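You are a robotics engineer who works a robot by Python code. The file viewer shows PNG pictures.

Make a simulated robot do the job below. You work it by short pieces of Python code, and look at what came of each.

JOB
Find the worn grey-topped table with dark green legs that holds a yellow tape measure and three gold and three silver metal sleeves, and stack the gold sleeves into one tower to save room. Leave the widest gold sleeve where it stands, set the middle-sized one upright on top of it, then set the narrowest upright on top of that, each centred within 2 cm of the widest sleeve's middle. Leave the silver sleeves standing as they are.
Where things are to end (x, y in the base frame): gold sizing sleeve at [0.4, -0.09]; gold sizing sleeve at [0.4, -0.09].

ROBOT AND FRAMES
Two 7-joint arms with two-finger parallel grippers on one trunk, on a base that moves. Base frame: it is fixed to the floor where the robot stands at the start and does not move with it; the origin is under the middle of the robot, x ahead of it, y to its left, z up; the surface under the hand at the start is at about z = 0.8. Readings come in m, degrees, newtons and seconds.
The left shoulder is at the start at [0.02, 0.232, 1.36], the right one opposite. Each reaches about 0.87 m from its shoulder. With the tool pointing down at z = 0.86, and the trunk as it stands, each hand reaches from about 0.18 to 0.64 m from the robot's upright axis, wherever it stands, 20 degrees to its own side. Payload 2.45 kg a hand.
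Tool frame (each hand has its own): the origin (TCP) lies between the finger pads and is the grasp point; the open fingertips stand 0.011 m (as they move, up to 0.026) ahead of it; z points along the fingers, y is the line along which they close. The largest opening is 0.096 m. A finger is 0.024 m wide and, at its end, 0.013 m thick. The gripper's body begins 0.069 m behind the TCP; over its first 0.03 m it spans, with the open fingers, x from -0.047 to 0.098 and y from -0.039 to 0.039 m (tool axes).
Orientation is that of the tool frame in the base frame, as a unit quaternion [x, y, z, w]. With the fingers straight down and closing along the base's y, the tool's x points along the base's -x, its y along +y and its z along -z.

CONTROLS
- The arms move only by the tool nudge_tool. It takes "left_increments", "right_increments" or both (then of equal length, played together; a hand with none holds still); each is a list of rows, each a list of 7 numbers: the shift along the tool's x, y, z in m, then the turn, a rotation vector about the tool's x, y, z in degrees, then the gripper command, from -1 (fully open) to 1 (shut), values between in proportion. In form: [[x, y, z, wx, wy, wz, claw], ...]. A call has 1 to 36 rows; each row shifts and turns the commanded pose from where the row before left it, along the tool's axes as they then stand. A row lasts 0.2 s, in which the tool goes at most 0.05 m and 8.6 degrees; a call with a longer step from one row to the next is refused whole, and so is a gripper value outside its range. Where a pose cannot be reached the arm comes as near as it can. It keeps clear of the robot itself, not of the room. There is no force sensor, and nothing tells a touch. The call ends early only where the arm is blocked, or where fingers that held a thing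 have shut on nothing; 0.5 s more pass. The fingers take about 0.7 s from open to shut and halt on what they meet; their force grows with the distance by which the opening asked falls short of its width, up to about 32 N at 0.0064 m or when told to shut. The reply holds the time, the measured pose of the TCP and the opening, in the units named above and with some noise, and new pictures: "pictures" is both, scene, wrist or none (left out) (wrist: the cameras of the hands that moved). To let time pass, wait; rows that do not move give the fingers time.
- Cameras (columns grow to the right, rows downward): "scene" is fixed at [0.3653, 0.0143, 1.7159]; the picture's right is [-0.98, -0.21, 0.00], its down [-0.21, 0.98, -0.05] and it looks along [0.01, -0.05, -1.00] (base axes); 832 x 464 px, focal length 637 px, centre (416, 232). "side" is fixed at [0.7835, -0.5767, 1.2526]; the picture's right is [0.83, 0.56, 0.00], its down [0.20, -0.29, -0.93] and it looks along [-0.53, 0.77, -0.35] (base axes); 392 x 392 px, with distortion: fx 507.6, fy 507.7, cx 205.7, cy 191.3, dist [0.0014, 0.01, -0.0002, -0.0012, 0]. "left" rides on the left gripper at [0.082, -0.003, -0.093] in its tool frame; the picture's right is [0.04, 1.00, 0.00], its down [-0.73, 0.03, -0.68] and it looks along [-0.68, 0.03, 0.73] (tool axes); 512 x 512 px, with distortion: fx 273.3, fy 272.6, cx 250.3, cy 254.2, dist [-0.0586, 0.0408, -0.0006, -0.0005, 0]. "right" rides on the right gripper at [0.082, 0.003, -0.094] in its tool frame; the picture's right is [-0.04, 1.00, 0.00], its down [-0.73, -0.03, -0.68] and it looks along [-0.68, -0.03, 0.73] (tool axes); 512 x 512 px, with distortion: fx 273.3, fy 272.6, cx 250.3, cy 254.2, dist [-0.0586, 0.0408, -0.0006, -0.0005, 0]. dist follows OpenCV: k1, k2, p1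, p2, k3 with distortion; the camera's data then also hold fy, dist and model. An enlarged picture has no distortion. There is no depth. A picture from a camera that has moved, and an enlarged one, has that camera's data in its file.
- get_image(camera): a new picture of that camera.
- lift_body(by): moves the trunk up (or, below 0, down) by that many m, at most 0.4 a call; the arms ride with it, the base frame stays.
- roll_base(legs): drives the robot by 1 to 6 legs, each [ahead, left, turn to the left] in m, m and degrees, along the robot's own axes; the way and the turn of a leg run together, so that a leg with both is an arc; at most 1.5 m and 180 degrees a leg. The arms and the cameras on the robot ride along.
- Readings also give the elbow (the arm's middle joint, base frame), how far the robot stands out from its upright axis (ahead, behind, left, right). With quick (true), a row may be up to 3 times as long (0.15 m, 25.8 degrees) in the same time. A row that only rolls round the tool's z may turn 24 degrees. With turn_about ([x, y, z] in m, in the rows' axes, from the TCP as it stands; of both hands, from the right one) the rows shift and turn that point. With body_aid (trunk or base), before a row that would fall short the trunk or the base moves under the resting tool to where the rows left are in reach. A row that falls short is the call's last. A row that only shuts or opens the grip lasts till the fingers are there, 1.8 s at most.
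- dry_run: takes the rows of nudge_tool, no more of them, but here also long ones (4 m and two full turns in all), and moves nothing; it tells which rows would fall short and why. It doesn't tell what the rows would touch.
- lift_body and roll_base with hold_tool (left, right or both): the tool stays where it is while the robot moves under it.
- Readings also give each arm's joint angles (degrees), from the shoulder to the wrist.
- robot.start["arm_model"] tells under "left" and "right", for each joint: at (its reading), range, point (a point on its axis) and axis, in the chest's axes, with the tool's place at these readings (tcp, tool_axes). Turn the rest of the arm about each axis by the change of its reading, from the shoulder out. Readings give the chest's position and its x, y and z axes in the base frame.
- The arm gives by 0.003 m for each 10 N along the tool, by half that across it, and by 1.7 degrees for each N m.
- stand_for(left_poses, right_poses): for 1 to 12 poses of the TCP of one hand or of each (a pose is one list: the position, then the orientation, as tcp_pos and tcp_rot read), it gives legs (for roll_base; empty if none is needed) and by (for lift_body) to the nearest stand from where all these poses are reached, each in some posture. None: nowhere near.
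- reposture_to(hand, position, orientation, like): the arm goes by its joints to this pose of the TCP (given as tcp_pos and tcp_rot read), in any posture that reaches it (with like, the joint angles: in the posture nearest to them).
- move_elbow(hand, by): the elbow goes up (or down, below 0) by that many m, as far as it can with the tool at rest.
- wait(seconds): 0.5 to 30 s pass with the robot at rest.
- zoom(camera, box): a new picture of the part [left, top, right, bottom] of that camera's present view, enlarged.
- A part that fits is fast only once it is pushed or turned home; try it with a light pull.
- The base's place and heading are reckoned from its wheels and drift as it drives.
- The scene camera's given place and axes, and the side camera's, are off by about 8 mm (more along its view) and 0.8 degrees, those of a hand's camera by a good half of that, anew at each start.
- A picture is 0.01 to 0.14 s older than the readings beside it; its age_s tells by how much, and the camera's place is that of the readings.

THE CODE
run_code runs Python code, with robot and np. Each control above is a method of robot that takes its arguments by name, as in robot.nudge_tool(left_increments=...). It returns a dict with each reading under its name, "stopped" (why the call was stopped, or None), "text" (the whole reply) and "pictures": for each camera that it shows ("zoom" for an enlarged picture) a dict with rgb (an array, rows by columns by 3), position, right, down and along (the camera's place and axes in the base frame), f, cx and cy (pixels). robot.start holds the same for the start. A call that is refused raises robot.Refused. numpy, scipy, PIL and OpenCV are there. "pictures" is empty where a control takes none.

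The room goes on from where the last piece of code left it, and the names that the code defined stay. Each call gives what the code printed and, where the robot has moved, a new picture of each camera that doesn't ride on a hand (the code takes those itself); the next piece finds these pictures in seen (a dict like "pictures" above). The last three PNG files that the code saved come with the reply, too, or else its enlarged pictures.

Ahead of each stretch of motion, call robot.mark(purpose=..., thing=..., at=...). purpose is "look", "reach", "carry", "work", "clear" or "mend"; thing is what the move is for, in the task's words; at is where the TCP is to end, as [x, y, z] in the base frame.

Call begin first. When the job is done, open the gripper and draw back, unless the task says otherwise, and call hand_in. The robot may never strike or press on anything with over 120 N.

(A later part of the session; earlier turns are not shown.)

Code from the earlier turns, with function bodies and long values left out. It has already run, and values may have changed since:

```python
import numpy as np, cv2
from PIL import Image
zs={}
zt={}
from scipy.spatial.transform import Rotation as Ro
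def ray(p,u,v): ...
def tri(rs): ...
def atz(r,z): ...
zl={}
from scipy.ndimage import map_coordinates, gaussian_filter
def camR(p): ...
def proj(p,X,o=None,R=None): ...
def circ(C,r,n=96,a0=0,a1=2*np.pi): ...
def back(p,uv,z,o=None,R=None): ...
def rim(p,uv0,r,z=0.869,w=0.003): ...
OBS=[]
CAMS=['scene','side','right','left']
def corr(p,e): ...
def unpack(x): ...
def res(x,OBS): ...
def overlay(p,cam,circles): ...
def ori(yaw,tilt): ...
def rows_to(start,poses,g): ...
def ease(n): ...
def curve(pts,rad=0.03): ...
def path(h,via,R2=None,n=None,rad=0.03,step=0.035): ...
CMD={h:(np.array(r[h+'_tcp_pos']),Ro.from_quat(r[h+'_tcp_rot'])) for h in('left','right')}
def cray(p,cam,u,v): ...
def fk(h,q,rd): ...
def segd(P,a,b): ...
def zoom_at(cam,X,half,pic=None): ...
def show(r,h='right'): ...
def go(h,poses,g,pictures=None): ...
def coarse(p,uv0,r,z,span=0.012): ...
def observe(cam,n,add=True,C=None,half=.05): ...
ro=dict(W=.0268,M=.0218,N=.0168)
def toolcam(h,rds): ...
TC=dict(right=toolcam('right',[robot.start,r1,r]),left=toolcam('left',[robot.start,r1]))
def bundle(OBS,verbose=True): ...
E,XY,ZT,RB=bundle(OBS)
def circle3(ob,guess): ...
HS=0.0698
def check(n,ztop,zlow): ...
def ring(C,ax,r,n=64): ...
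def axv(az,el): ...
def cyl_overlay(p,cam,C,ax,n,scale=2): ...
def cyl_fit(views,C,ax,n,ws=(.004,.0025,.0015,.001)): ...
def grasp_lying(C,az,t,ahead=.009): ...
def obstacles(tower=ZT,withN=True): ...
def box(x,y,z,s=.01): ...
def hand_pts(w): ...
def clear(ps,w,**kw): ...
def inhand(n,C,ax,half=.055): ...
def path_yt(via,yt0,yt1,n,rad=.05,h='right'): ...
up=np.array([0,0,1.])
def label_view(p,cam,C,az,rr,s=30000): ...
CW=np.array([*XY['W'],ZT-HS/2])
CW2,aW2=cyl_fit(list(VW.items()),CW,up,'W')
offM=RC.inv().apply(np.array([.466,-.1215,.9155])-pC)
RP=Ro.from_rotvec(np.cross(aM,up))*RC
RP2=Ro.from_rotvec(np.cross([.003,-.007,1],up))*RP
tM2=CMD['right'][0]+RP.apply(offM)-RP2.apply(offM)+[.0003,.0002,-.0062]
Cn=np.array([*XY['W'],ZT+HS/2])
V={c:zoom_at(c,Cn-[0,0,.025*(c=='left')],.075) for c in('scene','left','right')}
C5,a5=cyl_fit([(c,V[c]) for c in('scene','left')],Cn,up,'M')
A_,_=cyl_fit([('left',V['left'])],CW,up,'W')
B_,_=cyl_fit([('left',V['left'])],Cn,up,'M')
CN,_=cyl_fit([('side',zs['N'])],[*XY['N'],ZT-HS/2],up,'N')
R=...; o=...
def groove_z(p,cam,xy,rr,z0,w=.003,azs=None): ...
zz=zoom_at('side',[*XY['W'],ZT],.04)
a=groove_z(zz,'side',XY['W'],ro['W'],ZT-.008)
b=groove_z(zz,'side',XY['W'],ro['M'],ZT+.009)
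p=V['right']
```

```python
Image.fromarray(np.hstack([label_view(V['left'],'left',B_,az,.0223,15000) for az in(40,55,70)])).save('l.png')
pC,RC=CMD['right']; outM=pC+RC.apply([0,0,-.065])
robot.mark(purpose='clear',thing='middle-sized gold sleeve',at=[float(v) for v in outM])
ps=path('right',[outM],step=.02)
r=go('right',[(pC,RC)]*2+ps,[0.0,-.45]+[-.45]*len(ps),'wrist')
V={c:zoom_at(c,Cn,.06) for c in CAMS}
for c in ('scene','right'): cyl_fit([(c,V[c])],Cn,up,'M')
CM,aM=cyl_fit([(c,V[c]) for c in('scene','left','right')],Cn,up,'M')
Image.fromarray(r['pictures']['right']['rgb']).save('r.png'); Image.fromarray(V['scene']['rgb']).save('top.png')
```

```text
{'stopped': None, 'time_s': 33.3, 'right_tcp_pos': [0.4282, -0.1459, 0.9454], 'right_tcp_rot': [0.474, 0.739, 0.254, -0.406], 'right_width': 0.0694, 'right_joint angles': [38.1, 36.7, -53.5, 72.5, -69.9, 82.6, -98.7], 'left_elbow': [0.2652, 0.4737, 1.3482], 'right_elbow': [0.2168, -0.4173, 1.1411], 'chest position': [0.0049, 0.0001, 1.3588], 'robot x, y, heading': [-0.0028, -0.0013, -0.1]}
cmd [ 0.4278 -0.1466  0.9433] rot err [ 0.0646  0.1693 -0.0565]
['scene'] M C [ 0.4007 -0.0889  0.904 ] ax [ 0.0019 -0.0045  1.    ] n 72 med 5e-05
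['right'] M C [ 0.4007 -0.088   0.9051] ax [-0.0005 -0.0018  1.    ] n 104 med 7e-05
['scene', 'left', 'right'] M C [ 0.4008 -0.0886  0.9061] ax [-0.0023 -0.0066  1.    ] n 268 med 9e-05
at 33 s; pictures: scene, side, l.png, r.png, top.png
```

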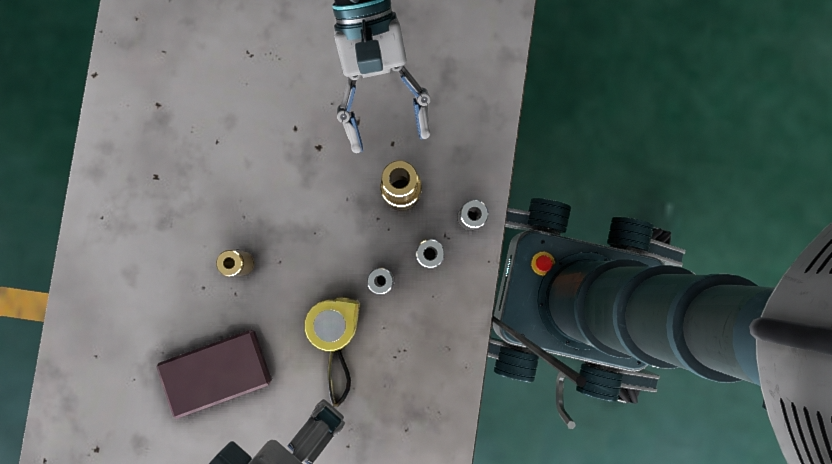

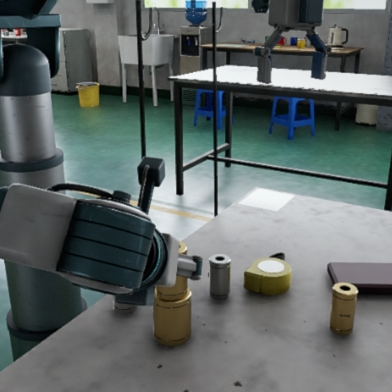

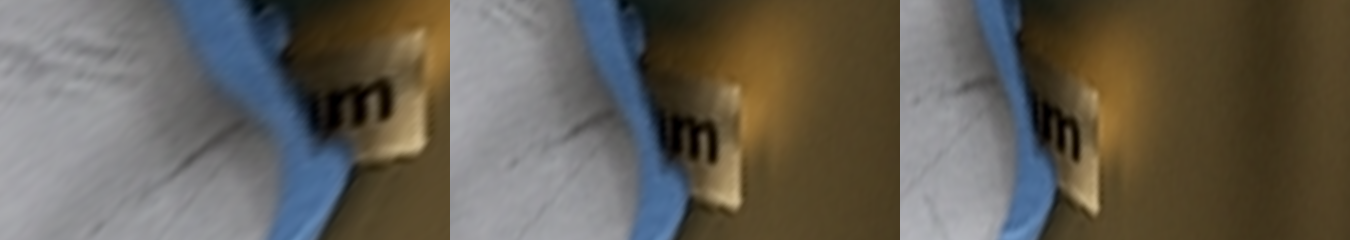

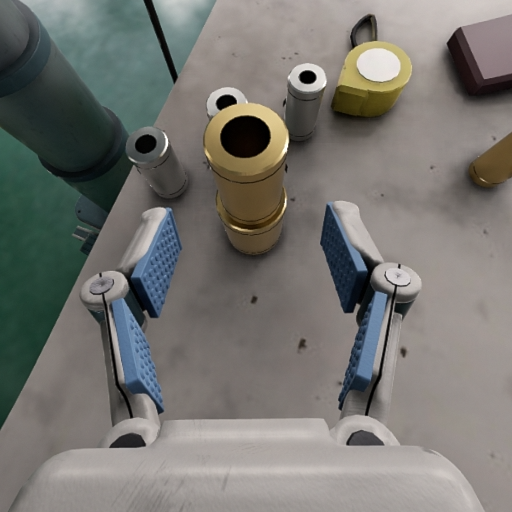

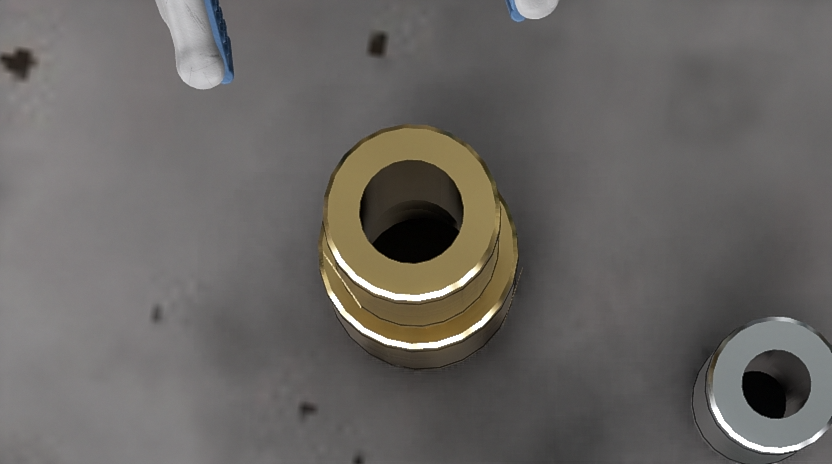

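```python
TW=ZT+HS; RN=ori(5.7,28); gN=np.array([*XY['N'],.846]); preN=gN+[-.012,0,.07]
ps=path_yt([[.50,-.12,.975],[.57,.03,.965],preN],(-65,-57),(5.7,28),26,rad=.08)
c=clear(ps,.07,tower=TW); clear([(gN,RN)],.06,tower=TW,withN=False)
tN=np.array([.4007,-.0887,gN[2]+2*HS]); clear([(tN,RN)],.06,tower=TW,withN=False)
d=robot.dry_run(right_increments=rows_to(CMD['right'],ps+[(gN,RN),(gN+[0,0,.1],RN),(tN+[0,0,.02],RN),(tN,RN)],-.4)); print(d['text'])
if 'every row is in reach' in d['text'] and c>.015:
    robot.mark(purpose='reach',thing='narrowest gold sleeve',at=[float(v) for v in gN])
    r=go('right',ps,-.45,'wrist'); CN=np.array([*XY['N'],ZT-HS/2])
    V={c:zoom_at(c,CN,.055) for c in CAMS}
    CNr,aNr=cyl_fit([('right',V['right'])],CN,up,'N'); print(CN)
    Image.fromarray(np.hstack([r['pictures']['right']['rgb'],cyl_overlay(V['right'],'right',CNr,aNr,'N',1)])).save('r.png')
```

```text
{'table': (0.095, 'fing', 25), 'W': (0.025, 'fing', 3), 'tape': (0.092, 'fing', 25), 'post': (0.139, 'wrist', 25), 'S0': (0.115, 'fing', 0), 'S1': (0.12, 'cam', 25), 'S2': (0.079, 'cam', 25), 'N': (0.032, 'fing', 25)}
{'table': (0.025, 'fing', 0), 'W': (0.088, 'wrist', 0), 'tape': (0.025, 'cam', 0), 'post': (0.151, 'wrist', 0), 'S0': (0.163, 'cam', 0), 'S1': (0.097, 'cam', 0), 'S2': (0.039, 'cam', 0)}
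{'table': (0.165, 'fing', 0), 'W': (0.025, 'fing', 0), 'tape': (0.167, 'fing', 0), 'post': (0.069, 'wrist', 0), 'S0': (0.129, 'fing', 0), 'S1': (0.108, 'fing', 0), 'S2': (0.117, 'fing', 0)}
every row is in reach
{'stopped': None, 'time_s': 39.4, 'right_tcp_pos': [0.5847, 0.0609, 0.9157], 'right_tcp_rot': [-0.046, 0.969, 0.013, 0.241], 'right_width': 0.0694, 'right_joint angles': [63.2, 1.0, -93.9, 60.8, -139.6, 60.9, -110.5], 'left_elbow': [0.2628, 0.4722, 1.35], 'right_elbow': [0.3267, -0.2094, 1.2014], 'chest position': [0.0054, 0.0019, 1.3581], 'robot x, y, heading': [-0.0028, -0.0013, -0.1]}
cmd [0.5838 0.0595 0.916 ] rot err [ 0.1668  0.075  -0.221 ]
['right'] N C [0.599  0.0585 0.8305] ax [-0.0227 -0.0053  0.9997] n 98 med 0.00011
[0.5958 0.0595 0.8339]
at 39 s; pictures: scene, side, r.png
```

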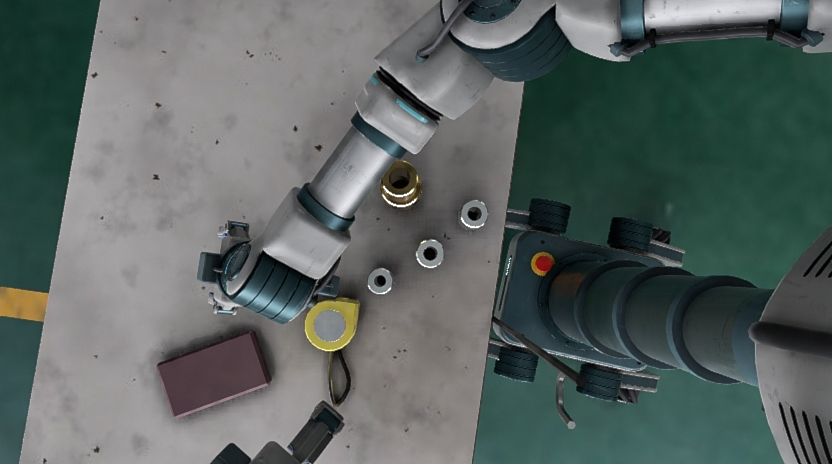

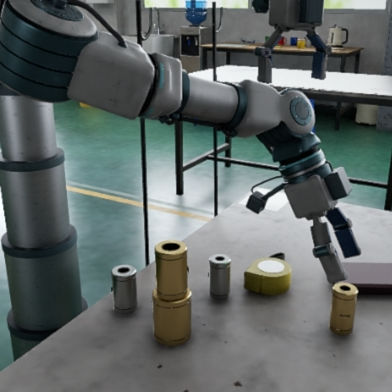

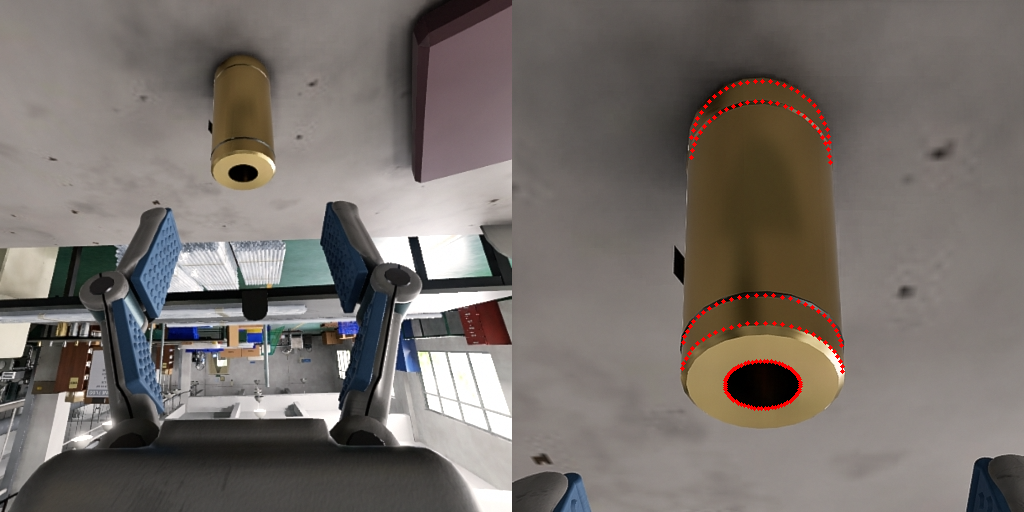

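```python
gN=np.array([.5955,.0578,.845])
ps=path('right',[gN+[0,0,.04],gN],step=.02); n=len(ps)
r=go('right',ps+[ps[-1]]*3,list(np.linspace(-.45,-.2,n))+[.15,1,1],'wrist')
za=robot.zoom(camera='right',box=[130,90,370,330])['pictures']['zoom']; sa=zoom_at('side',CN+[0,0,.01],.06)
def tcp_cam(p): return np.array(p['position'])-camR(p)@TC['right'][1].T@TC['right'][0]
Ca,aa=cyl_fit([('right',za)],CN,up,'N'); print(tcp_cam(za))
if not r['stopped'] and .028<r['right_width']<.036:
    robot.mark(purpose='carry',thing='narrowest gold sleeve',at=[float(v) for v in tN])
    r=go('right',path('right',[gN+[0,0,.012]],n=4),1)
    zb=robot.zoom(camera='right',box=[130,90,370,330])['pictures']['zoom']; sb=zoom_at('side',CN+[0,0,.01],.06)
    Cb,ab=cyl_fit([('right',zb)],Ca+[0,0,.012],aa,'N'); print(tcp_cam(zb))
    Image.fromarray(np.hstack([za['rgb'],zb['rgb']])).save('r.png'); Image.fromarray(np.hstack([sa['rgb'],sb['rgb']])).resize((1568,784),Image.LANCZOS).save('side.png')
```

```text
{'stopped': None, 'time_s': 42.1, 'right_tcp_pos': [0.5956, 0.0603, 0.8468], 'right_tcp_rot': [-0.048, 0.969, 0.009, 0.241], 'right_width': 0.0311, 'right_joint angles': [57.5, -7.1, -95.9, 39.7, -138.8, 48.7, -117.0], 'left_elbow': [0.2628, 0.4722, 1.35], 'right_elbow': [0.3024, -0.161, 1.1781], 'chest position': [0.0052, 0.002, 1.3581], 'robot x, y, heading': [-0.0028, -0.0013, -0.1]}
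cmd [0.5955 0.0578 0.845 ] rot err [-0.333   0.0501 -0.1096]
['right'] N C [0.6034 0.0608 0.8284] ax [0.0569 0.0027 0.9984] n 38 med 4e-05
[0.5942 0.0605 0.8465]
{'stopped': None, 'time_s': 43.2, 'right_tcp_pos': [0.5967, 0.0608, 0.8563], 'right_tcp_rot': [-0.049, 0.969, 0.009, 0.24], 'right_width': 0.0311, 'right_joint angles': [58.7, -5.6, -95.8, 43.1, -138.7, 50.6, -116.1], 'left_elbow': [0.2628, 0.4722, 1.35], 'right_elbow': [0.309, -0.1668, 1.1818], 'chest position': [0.0058, 0.0031, 1.3581], 'robot x, y, heading': [-0.0028, -0.0013, -0.1]}
cmd [0.5955 0.0578 0.857 ] rot err [-0.3663  0.1598  0.0028]
['right'] N C [0.6062 0.0602 0.8401] ax [ 0.0568 -0.0037  0.9984] n 36 med 4e-05
[0.5972 0.0596 0.8582]
at 43 s; pictures: scene, side, r.png, side.png
```

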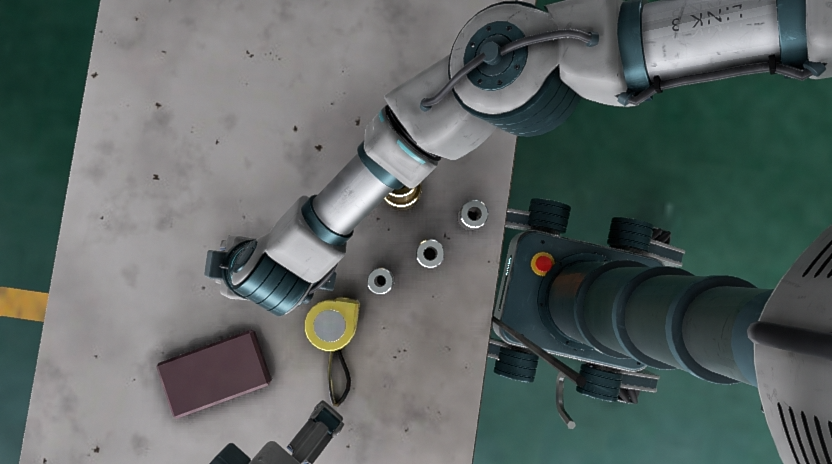

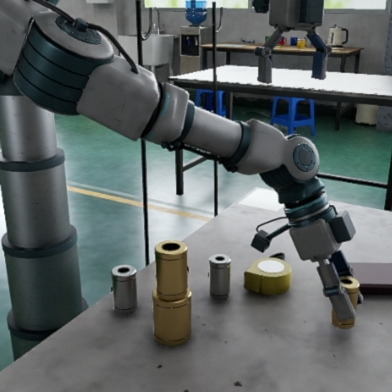

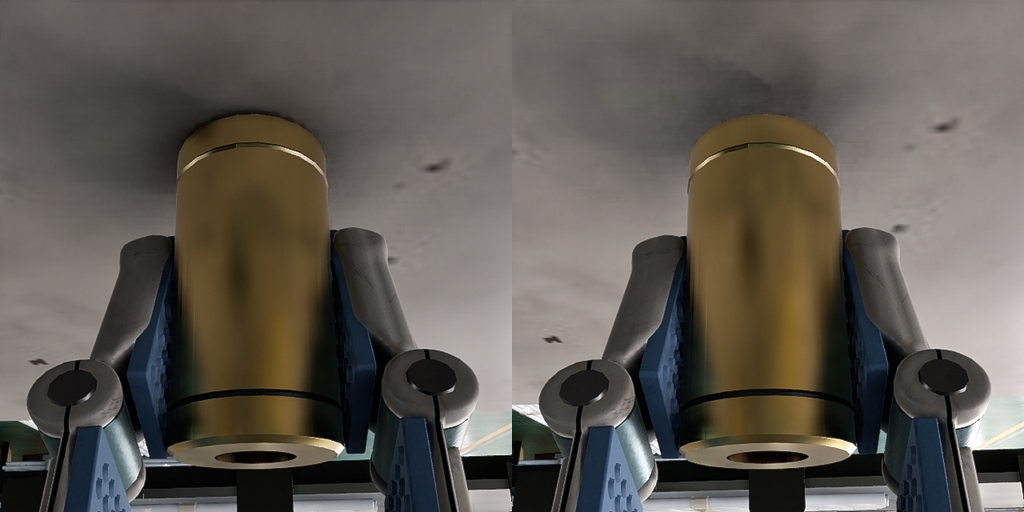

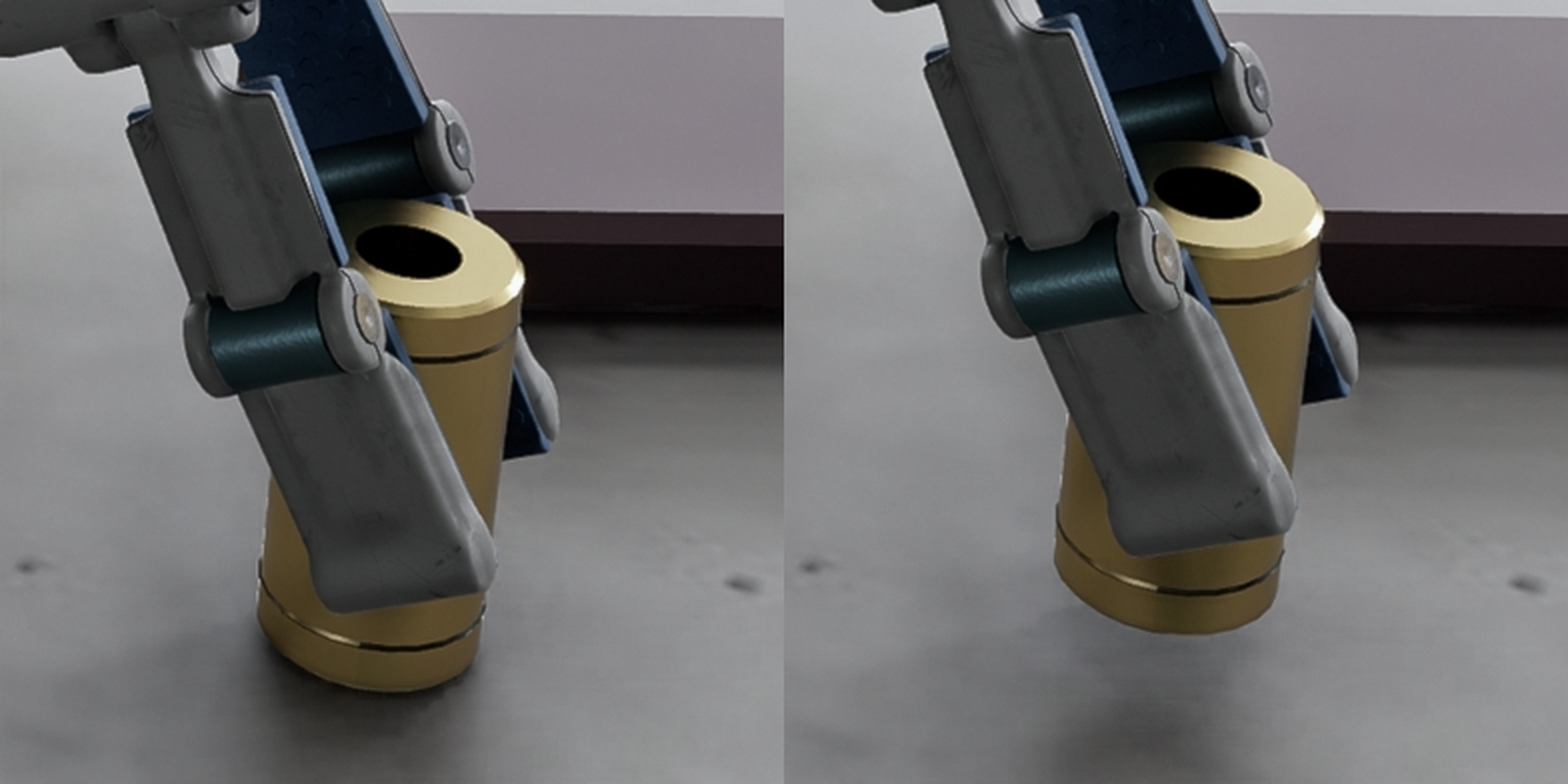

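```python
tN=np.array([.4004,-.0892,.8458+2*HS])
ps=path('right',[[.575,.045,.93],[.48,-.028,1.008],tN+[0,0,.022],tN+[0,0,.009]],rad=.05,step=.02); print(len(ps)); clear(ps,.034,tower=TW,withN=False)
r=go('right',ps,1)
Cn=np.array([.4007,-.0887,TW+.009+.0343])
V={c:zoom_at(c,Cn-[0,0,.02],.07) for c in('side','left','right')}
zb2=robot.zoom(camera='right',box=[130,90,370,330])['pictures']['zoom']; print(tcp_cam(zb2))
cs=[([.4007,-.0887,z],rr) for z,rr in((TW-.0083,ro['M']),(TW+.009+.0082,ro['N']),(TW+.009+.0605,ro['N']))]
Image.fromarray(overlay(V['side'],'side',cs)).resize((980,980),Image.LANCZOS).save('side.png')
Image.fromarray(overlay(V['left'],'left',cs)).resize((1024,1024),Image.LANCZOS).save('l.png')
Image.fromarray(np.hstack([zb2['rgb'],overlay(V['right'],'right',cs)])).resize((1536,768),Image.LANCZOS).save('r.png')
```

```text
26
{'table': (0.031, 'fing', 0), 'W': (0.028, 'fing', 25), 'tape': (0.037, 'cam', 0), 'post': (0.043, 'wrist', 16), 'S0': (0.132, 'fing', 25), 'S1': (0.101, 'cam', 0), 'S2': (0.044, 'cam', 0)}
{'stopped': None, 'time_s': 49.3, 'right_tcp_pos': [0.4009, -0.0888, 0.9949], 'right_tcp_rot': [-0.049, 0.969, 0.011, 0.241], 'right_width': 0.0311, 'right_joint angles': [64.6, 36.5, -97.8, 125.4, -148.4, 83.1, -90.5], 'left_elbow': [0.2632, 0.4757, 1.3493], 'right_elbow': [0.2831, -0.4143, 1.2296], 'chest position': [0.0055, 0.0012, 1.3582], 'robot x, y, heading': [-0.0028, -0.0013, -0.1]}
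cmd [ 0.4004 -0.0892  0.9944] rot err [-0.1385  0.0598  0.0568]
[ 0.3985 -0.088   0.9958]
at 49 s; pictures: scene, side, side.png, l.png, r.png
```

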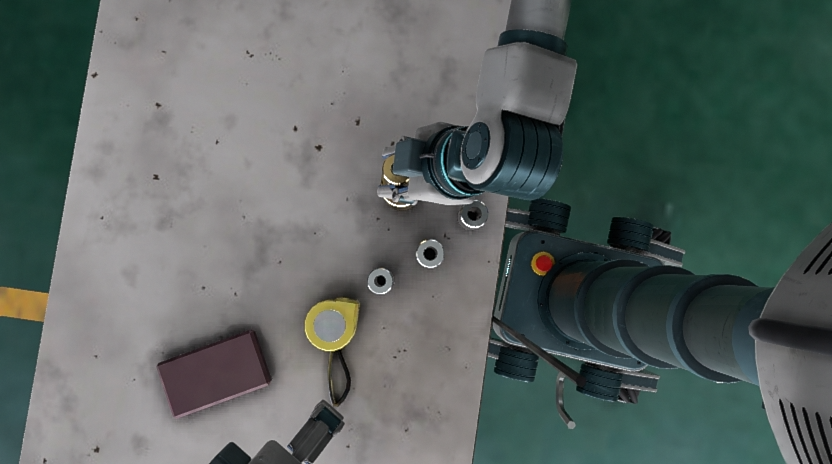

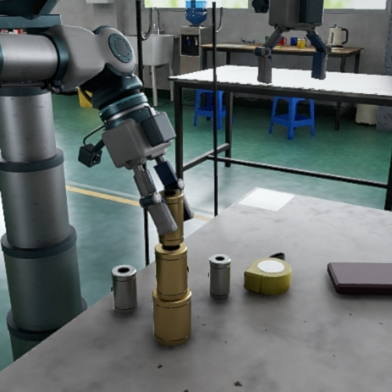

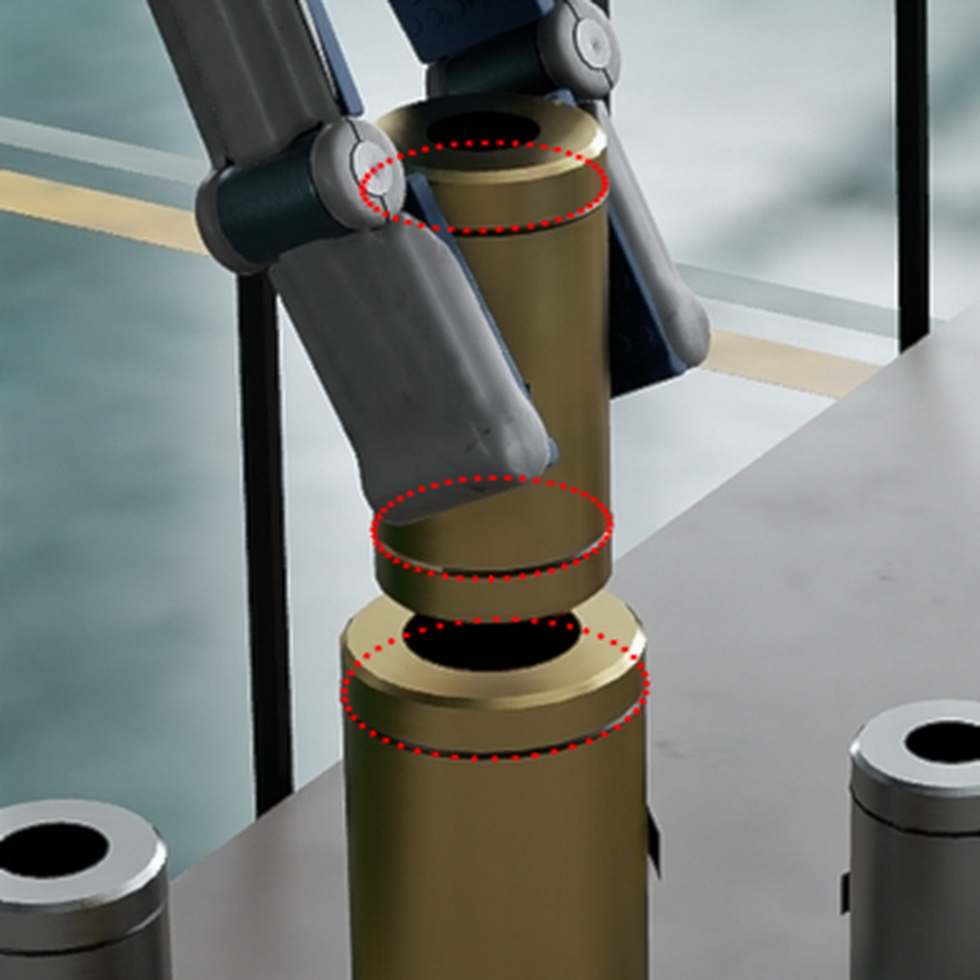

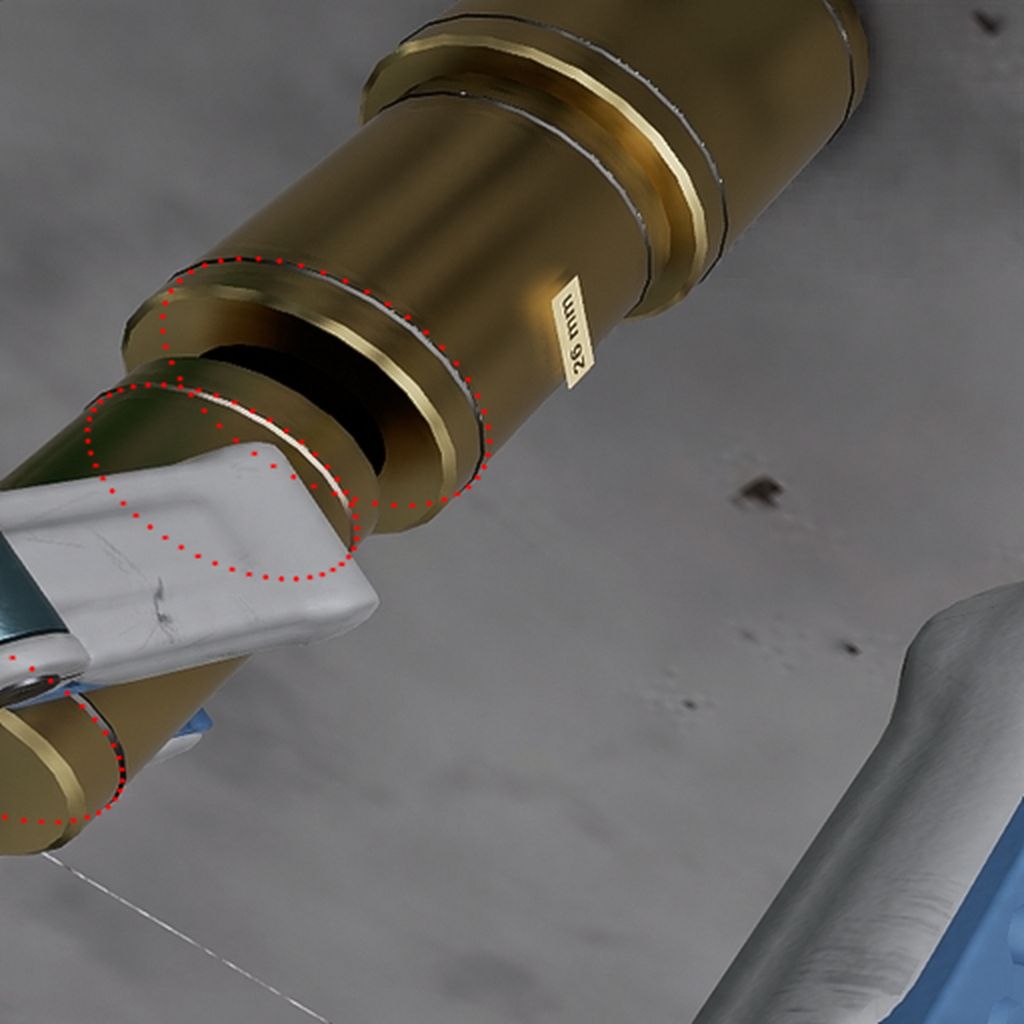

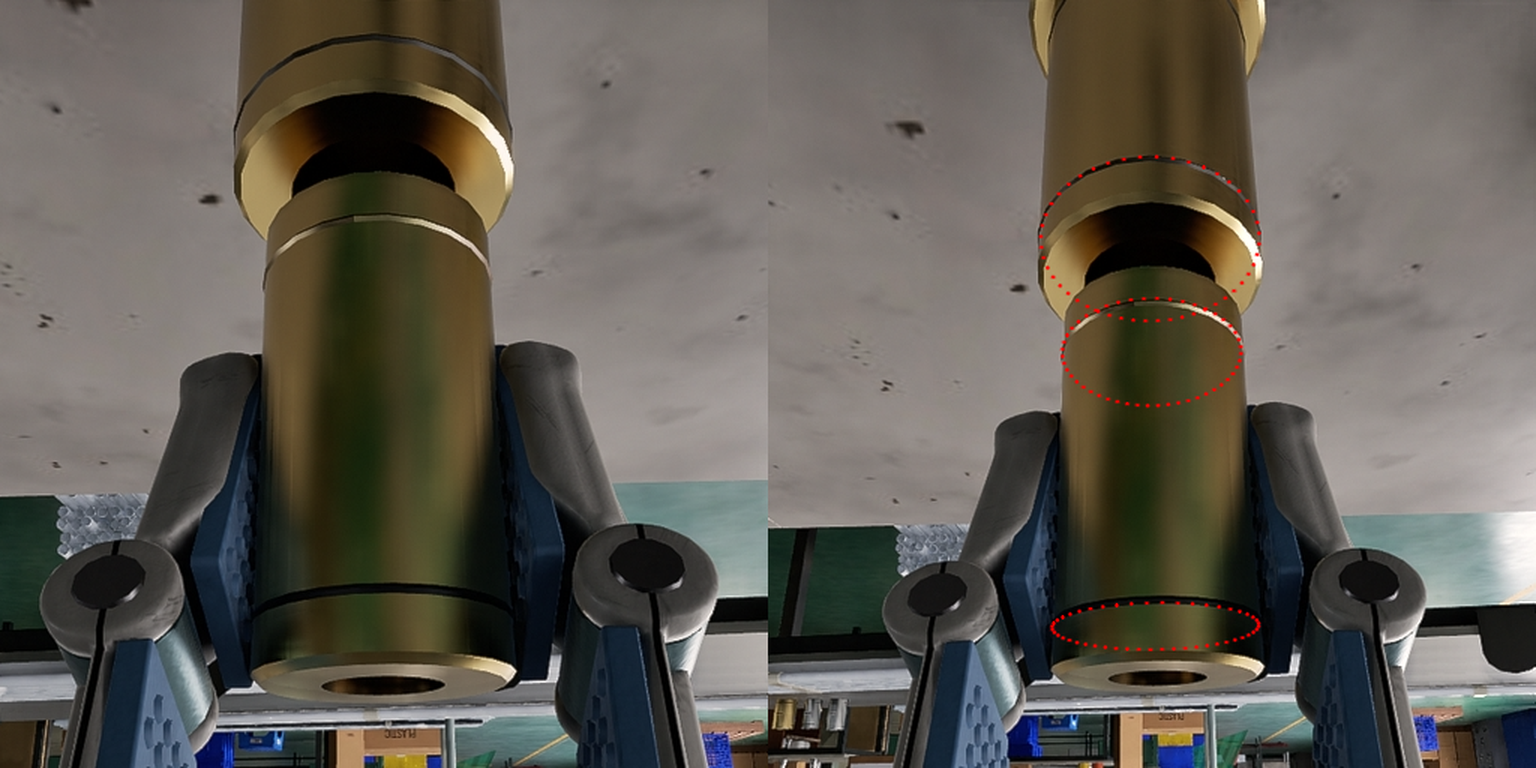

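```python
r=go('right',path('right',[CMD['right'][0]+[-.0003,0,-.0097]],n=5),1)
zz=zoom_at('side',[*XY['W'],TW+.015],.055); xy=np.array([.4007,-.0887])
a=groove_z(zz,'side',xy,ro['M'],TW-.008); b=groove_z(zz,'side',xy,ro['N'],TW+.009); print(a,b,np.median(b)-np.median(a))
Image.fromarray(zz['rgb']).resize((784,784),Image.LANCZOS).save('side.png')
Image.fromarray(np.hstack([robot.zoom(camera='right',box=[130,90,370,330])['pictures']['zoom']['rgb'],zoom_at('left',[*xy,TW],.06)['rgb']])).save('r.png')
```

```text
{'stopped': None, 'time_s': 50.5, 'right_tcp_pos': [0.4, -0.0872, 0.9874], 'right_tcp_rot': [-0.049, 0.969, 0.01, 0.241], 'right_width': 0.0311, 'right_joint angles': [63.8, 36.2, -98.3, 124.4, -149.6, 82.4, -90.4], 'left_elbow': [0.2632, 0.4757, 1.3493], 'right_elbow': [0.2821, -0.4127, 1.2231], 'chest position': [0.0055, 0.0013, 1.3582], 'robot x, y, heading': [-0.0028, -0.0013, -0.1]}
cmd [ 0.4001 -0.0892  0.9847] rot err [-0.2496  0.0543  0.0291]
[0.9307 0.9306 0.9308 0.9307 0.9308 0.9308 0.9308 0.9307 0.9307 0.9306
 0.9304] [0.948  0.9481 0.9481 0.948  0.9481 0.948  0.948  0.948  0.9479 0.9478
 0.9476] 0.017299999999999982
at 51 s; pictures: scene, side, side.png, r.png
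```

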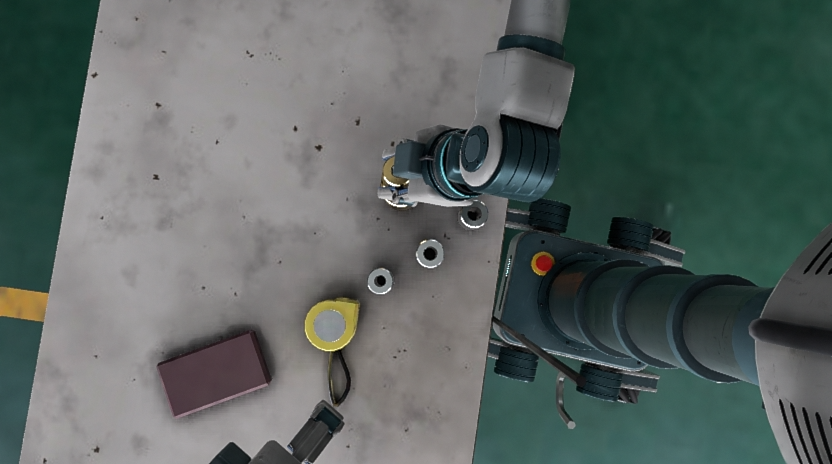

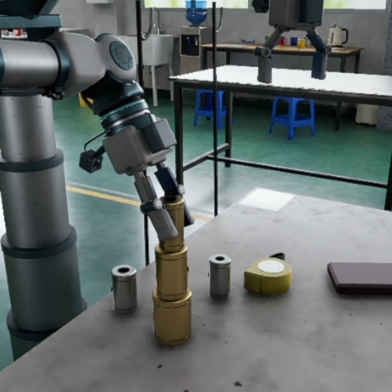

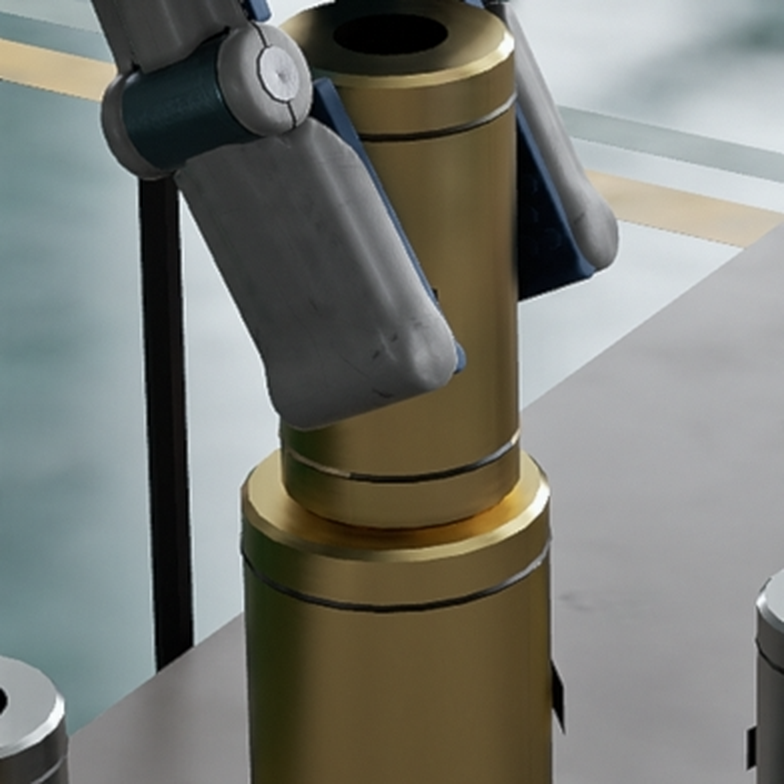

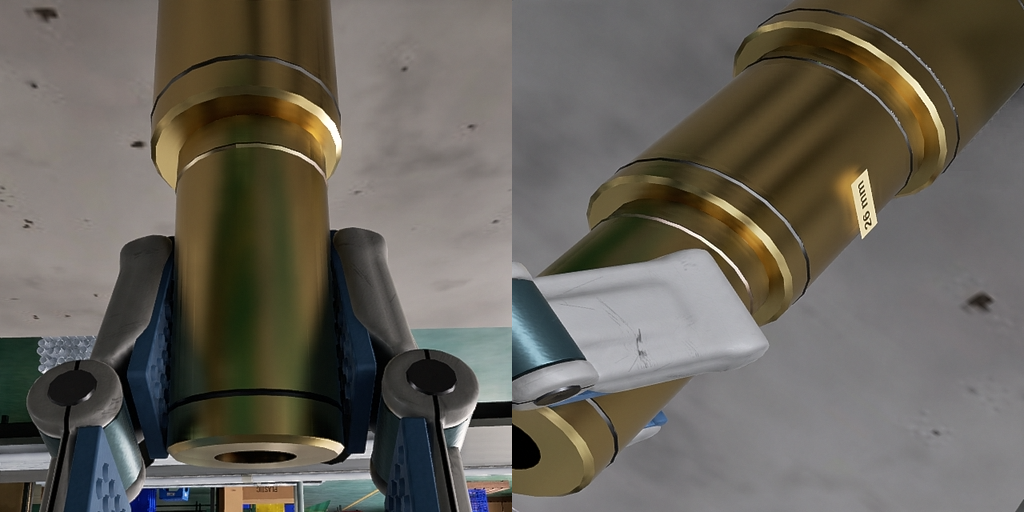

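```python
pC,RC=CMD['right']; p1=pC-[0,0,.0006]; outN=pC+[0,0,.115]
ps=[(p1,RC)]*3+path('right',[outN],step=.028); g=[1,.2,-.4]+[-.7]+[-1]*(len(ps)-4)
d=robot.dry_run(right_increments=rows_to(CMD['right'],ps,g)); print(d['text'])
if 'every row is in reach' in d['text']:
    robot.mark(purpose='clear',thing='narrowest gold sleeve',at=[float(v) for v in outN])
    r=go('right',ps,g,'wrist')
    zz=zoom_at('side',[*xy,.91],.13); Image.fromarray(zz['rgb']).resize((980,980),Image.LANCZOS).save('side.png')
    Image.fromarray(np.hstack([r['pictures']['right']['rgb'],zoom_at('left',[*xy,.92],.13)['rgb']])).save('r.png')
    for n,z in(('M',ZT+HS/2),('N',TW+.0343)):
        C=np.array([*xy,z]); C_,_=cyl_fit([(c,zoom_at(c,C,.06)) for c in('side','left')],C,up,n,ws=(.003,.002,.001)); print(n,'off centre mm',(C_[:2]-XY['W'])*1000)
```

```text
every row is in reach
{'stopped': None, 'time_s': 53.7, 'right_tcp_pos': [0.3986, -0.089, 1.0997], 'right_tcp_rot': [-0.048, 0.969, 0.013, 0.241], 'right_width': 0.0959, 'right_joint angles': [73.5, 37.6, -88.4, 133.6, -133.6, 92.3, -91.5], 'left_elbow': [0.2628, 0.4762, 1.3478], 'right_elbow': [0.2994, -0.4197, 1.2781], 'chest position': [0.0051, 0.0013, 1.3581], 'robot x, y, heading': [-0.0028, -0.0013, -0.1]}
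cmd [ 0.4001 -0.0892  1.0997] rot err [0.1113 0.0722 0.0011]
['side', 'left'] M C [ 0.4003 -0.0891  0.9043] ax [ 0.0012 -0.0071  1.    ] n 73 med 0.00013
M off centre mm [ 0.1273 -0.1703]
['side', 'left'] N C [ 0.4009 -0.0882  0.9724] ax [-0.0219  0.0201  0.9996] n 144 med 0.00016
N off centre mm [0.6402 0.7805]
at 54 s; pictures: scene, side, side.png, r.png
```

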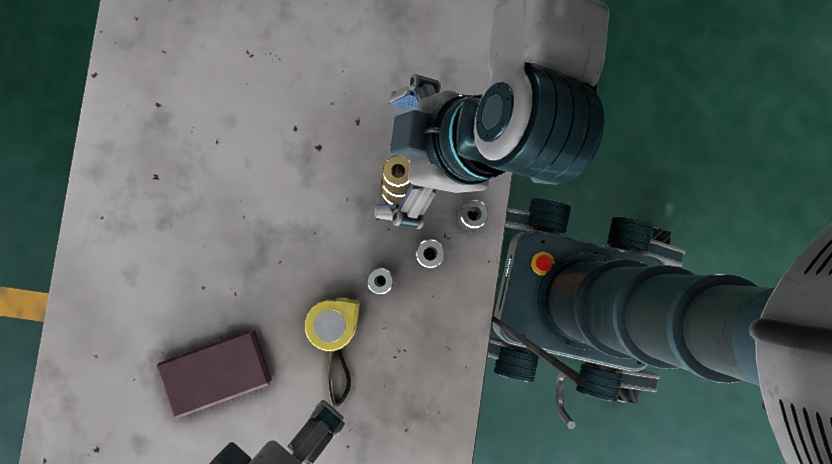

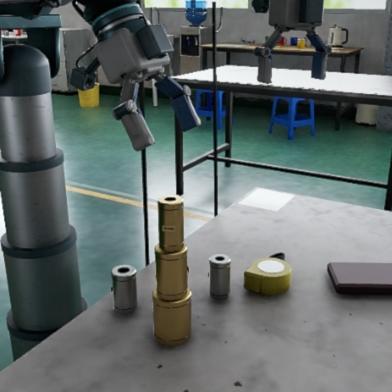

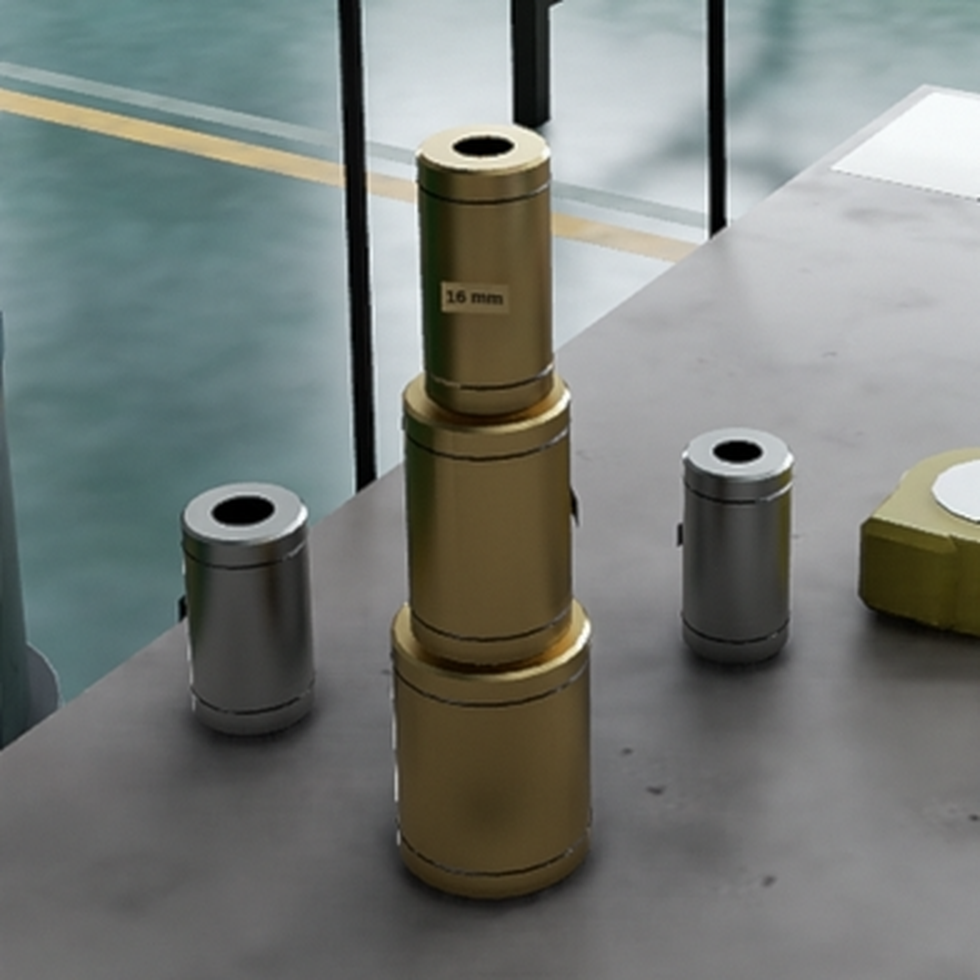

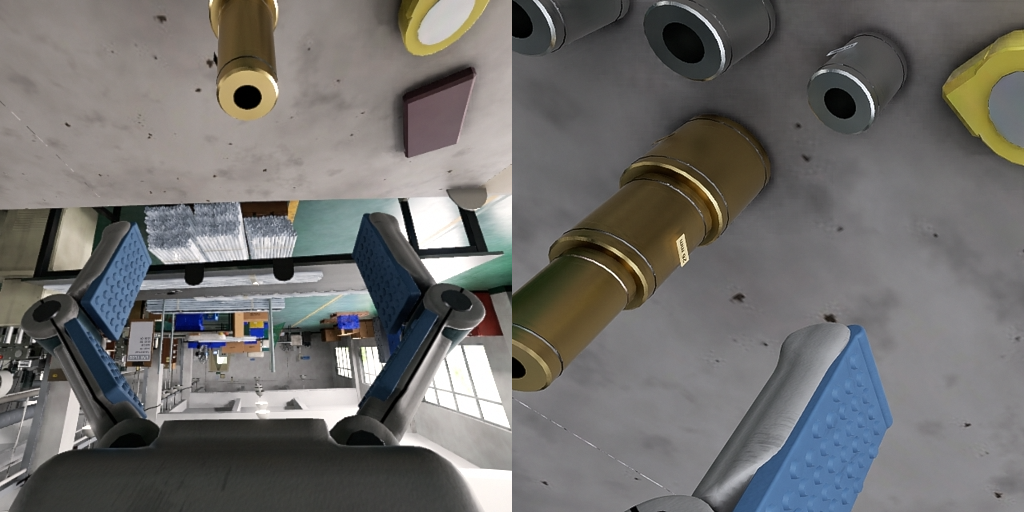

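Request:
hand_in()

```text
Handed in.
```

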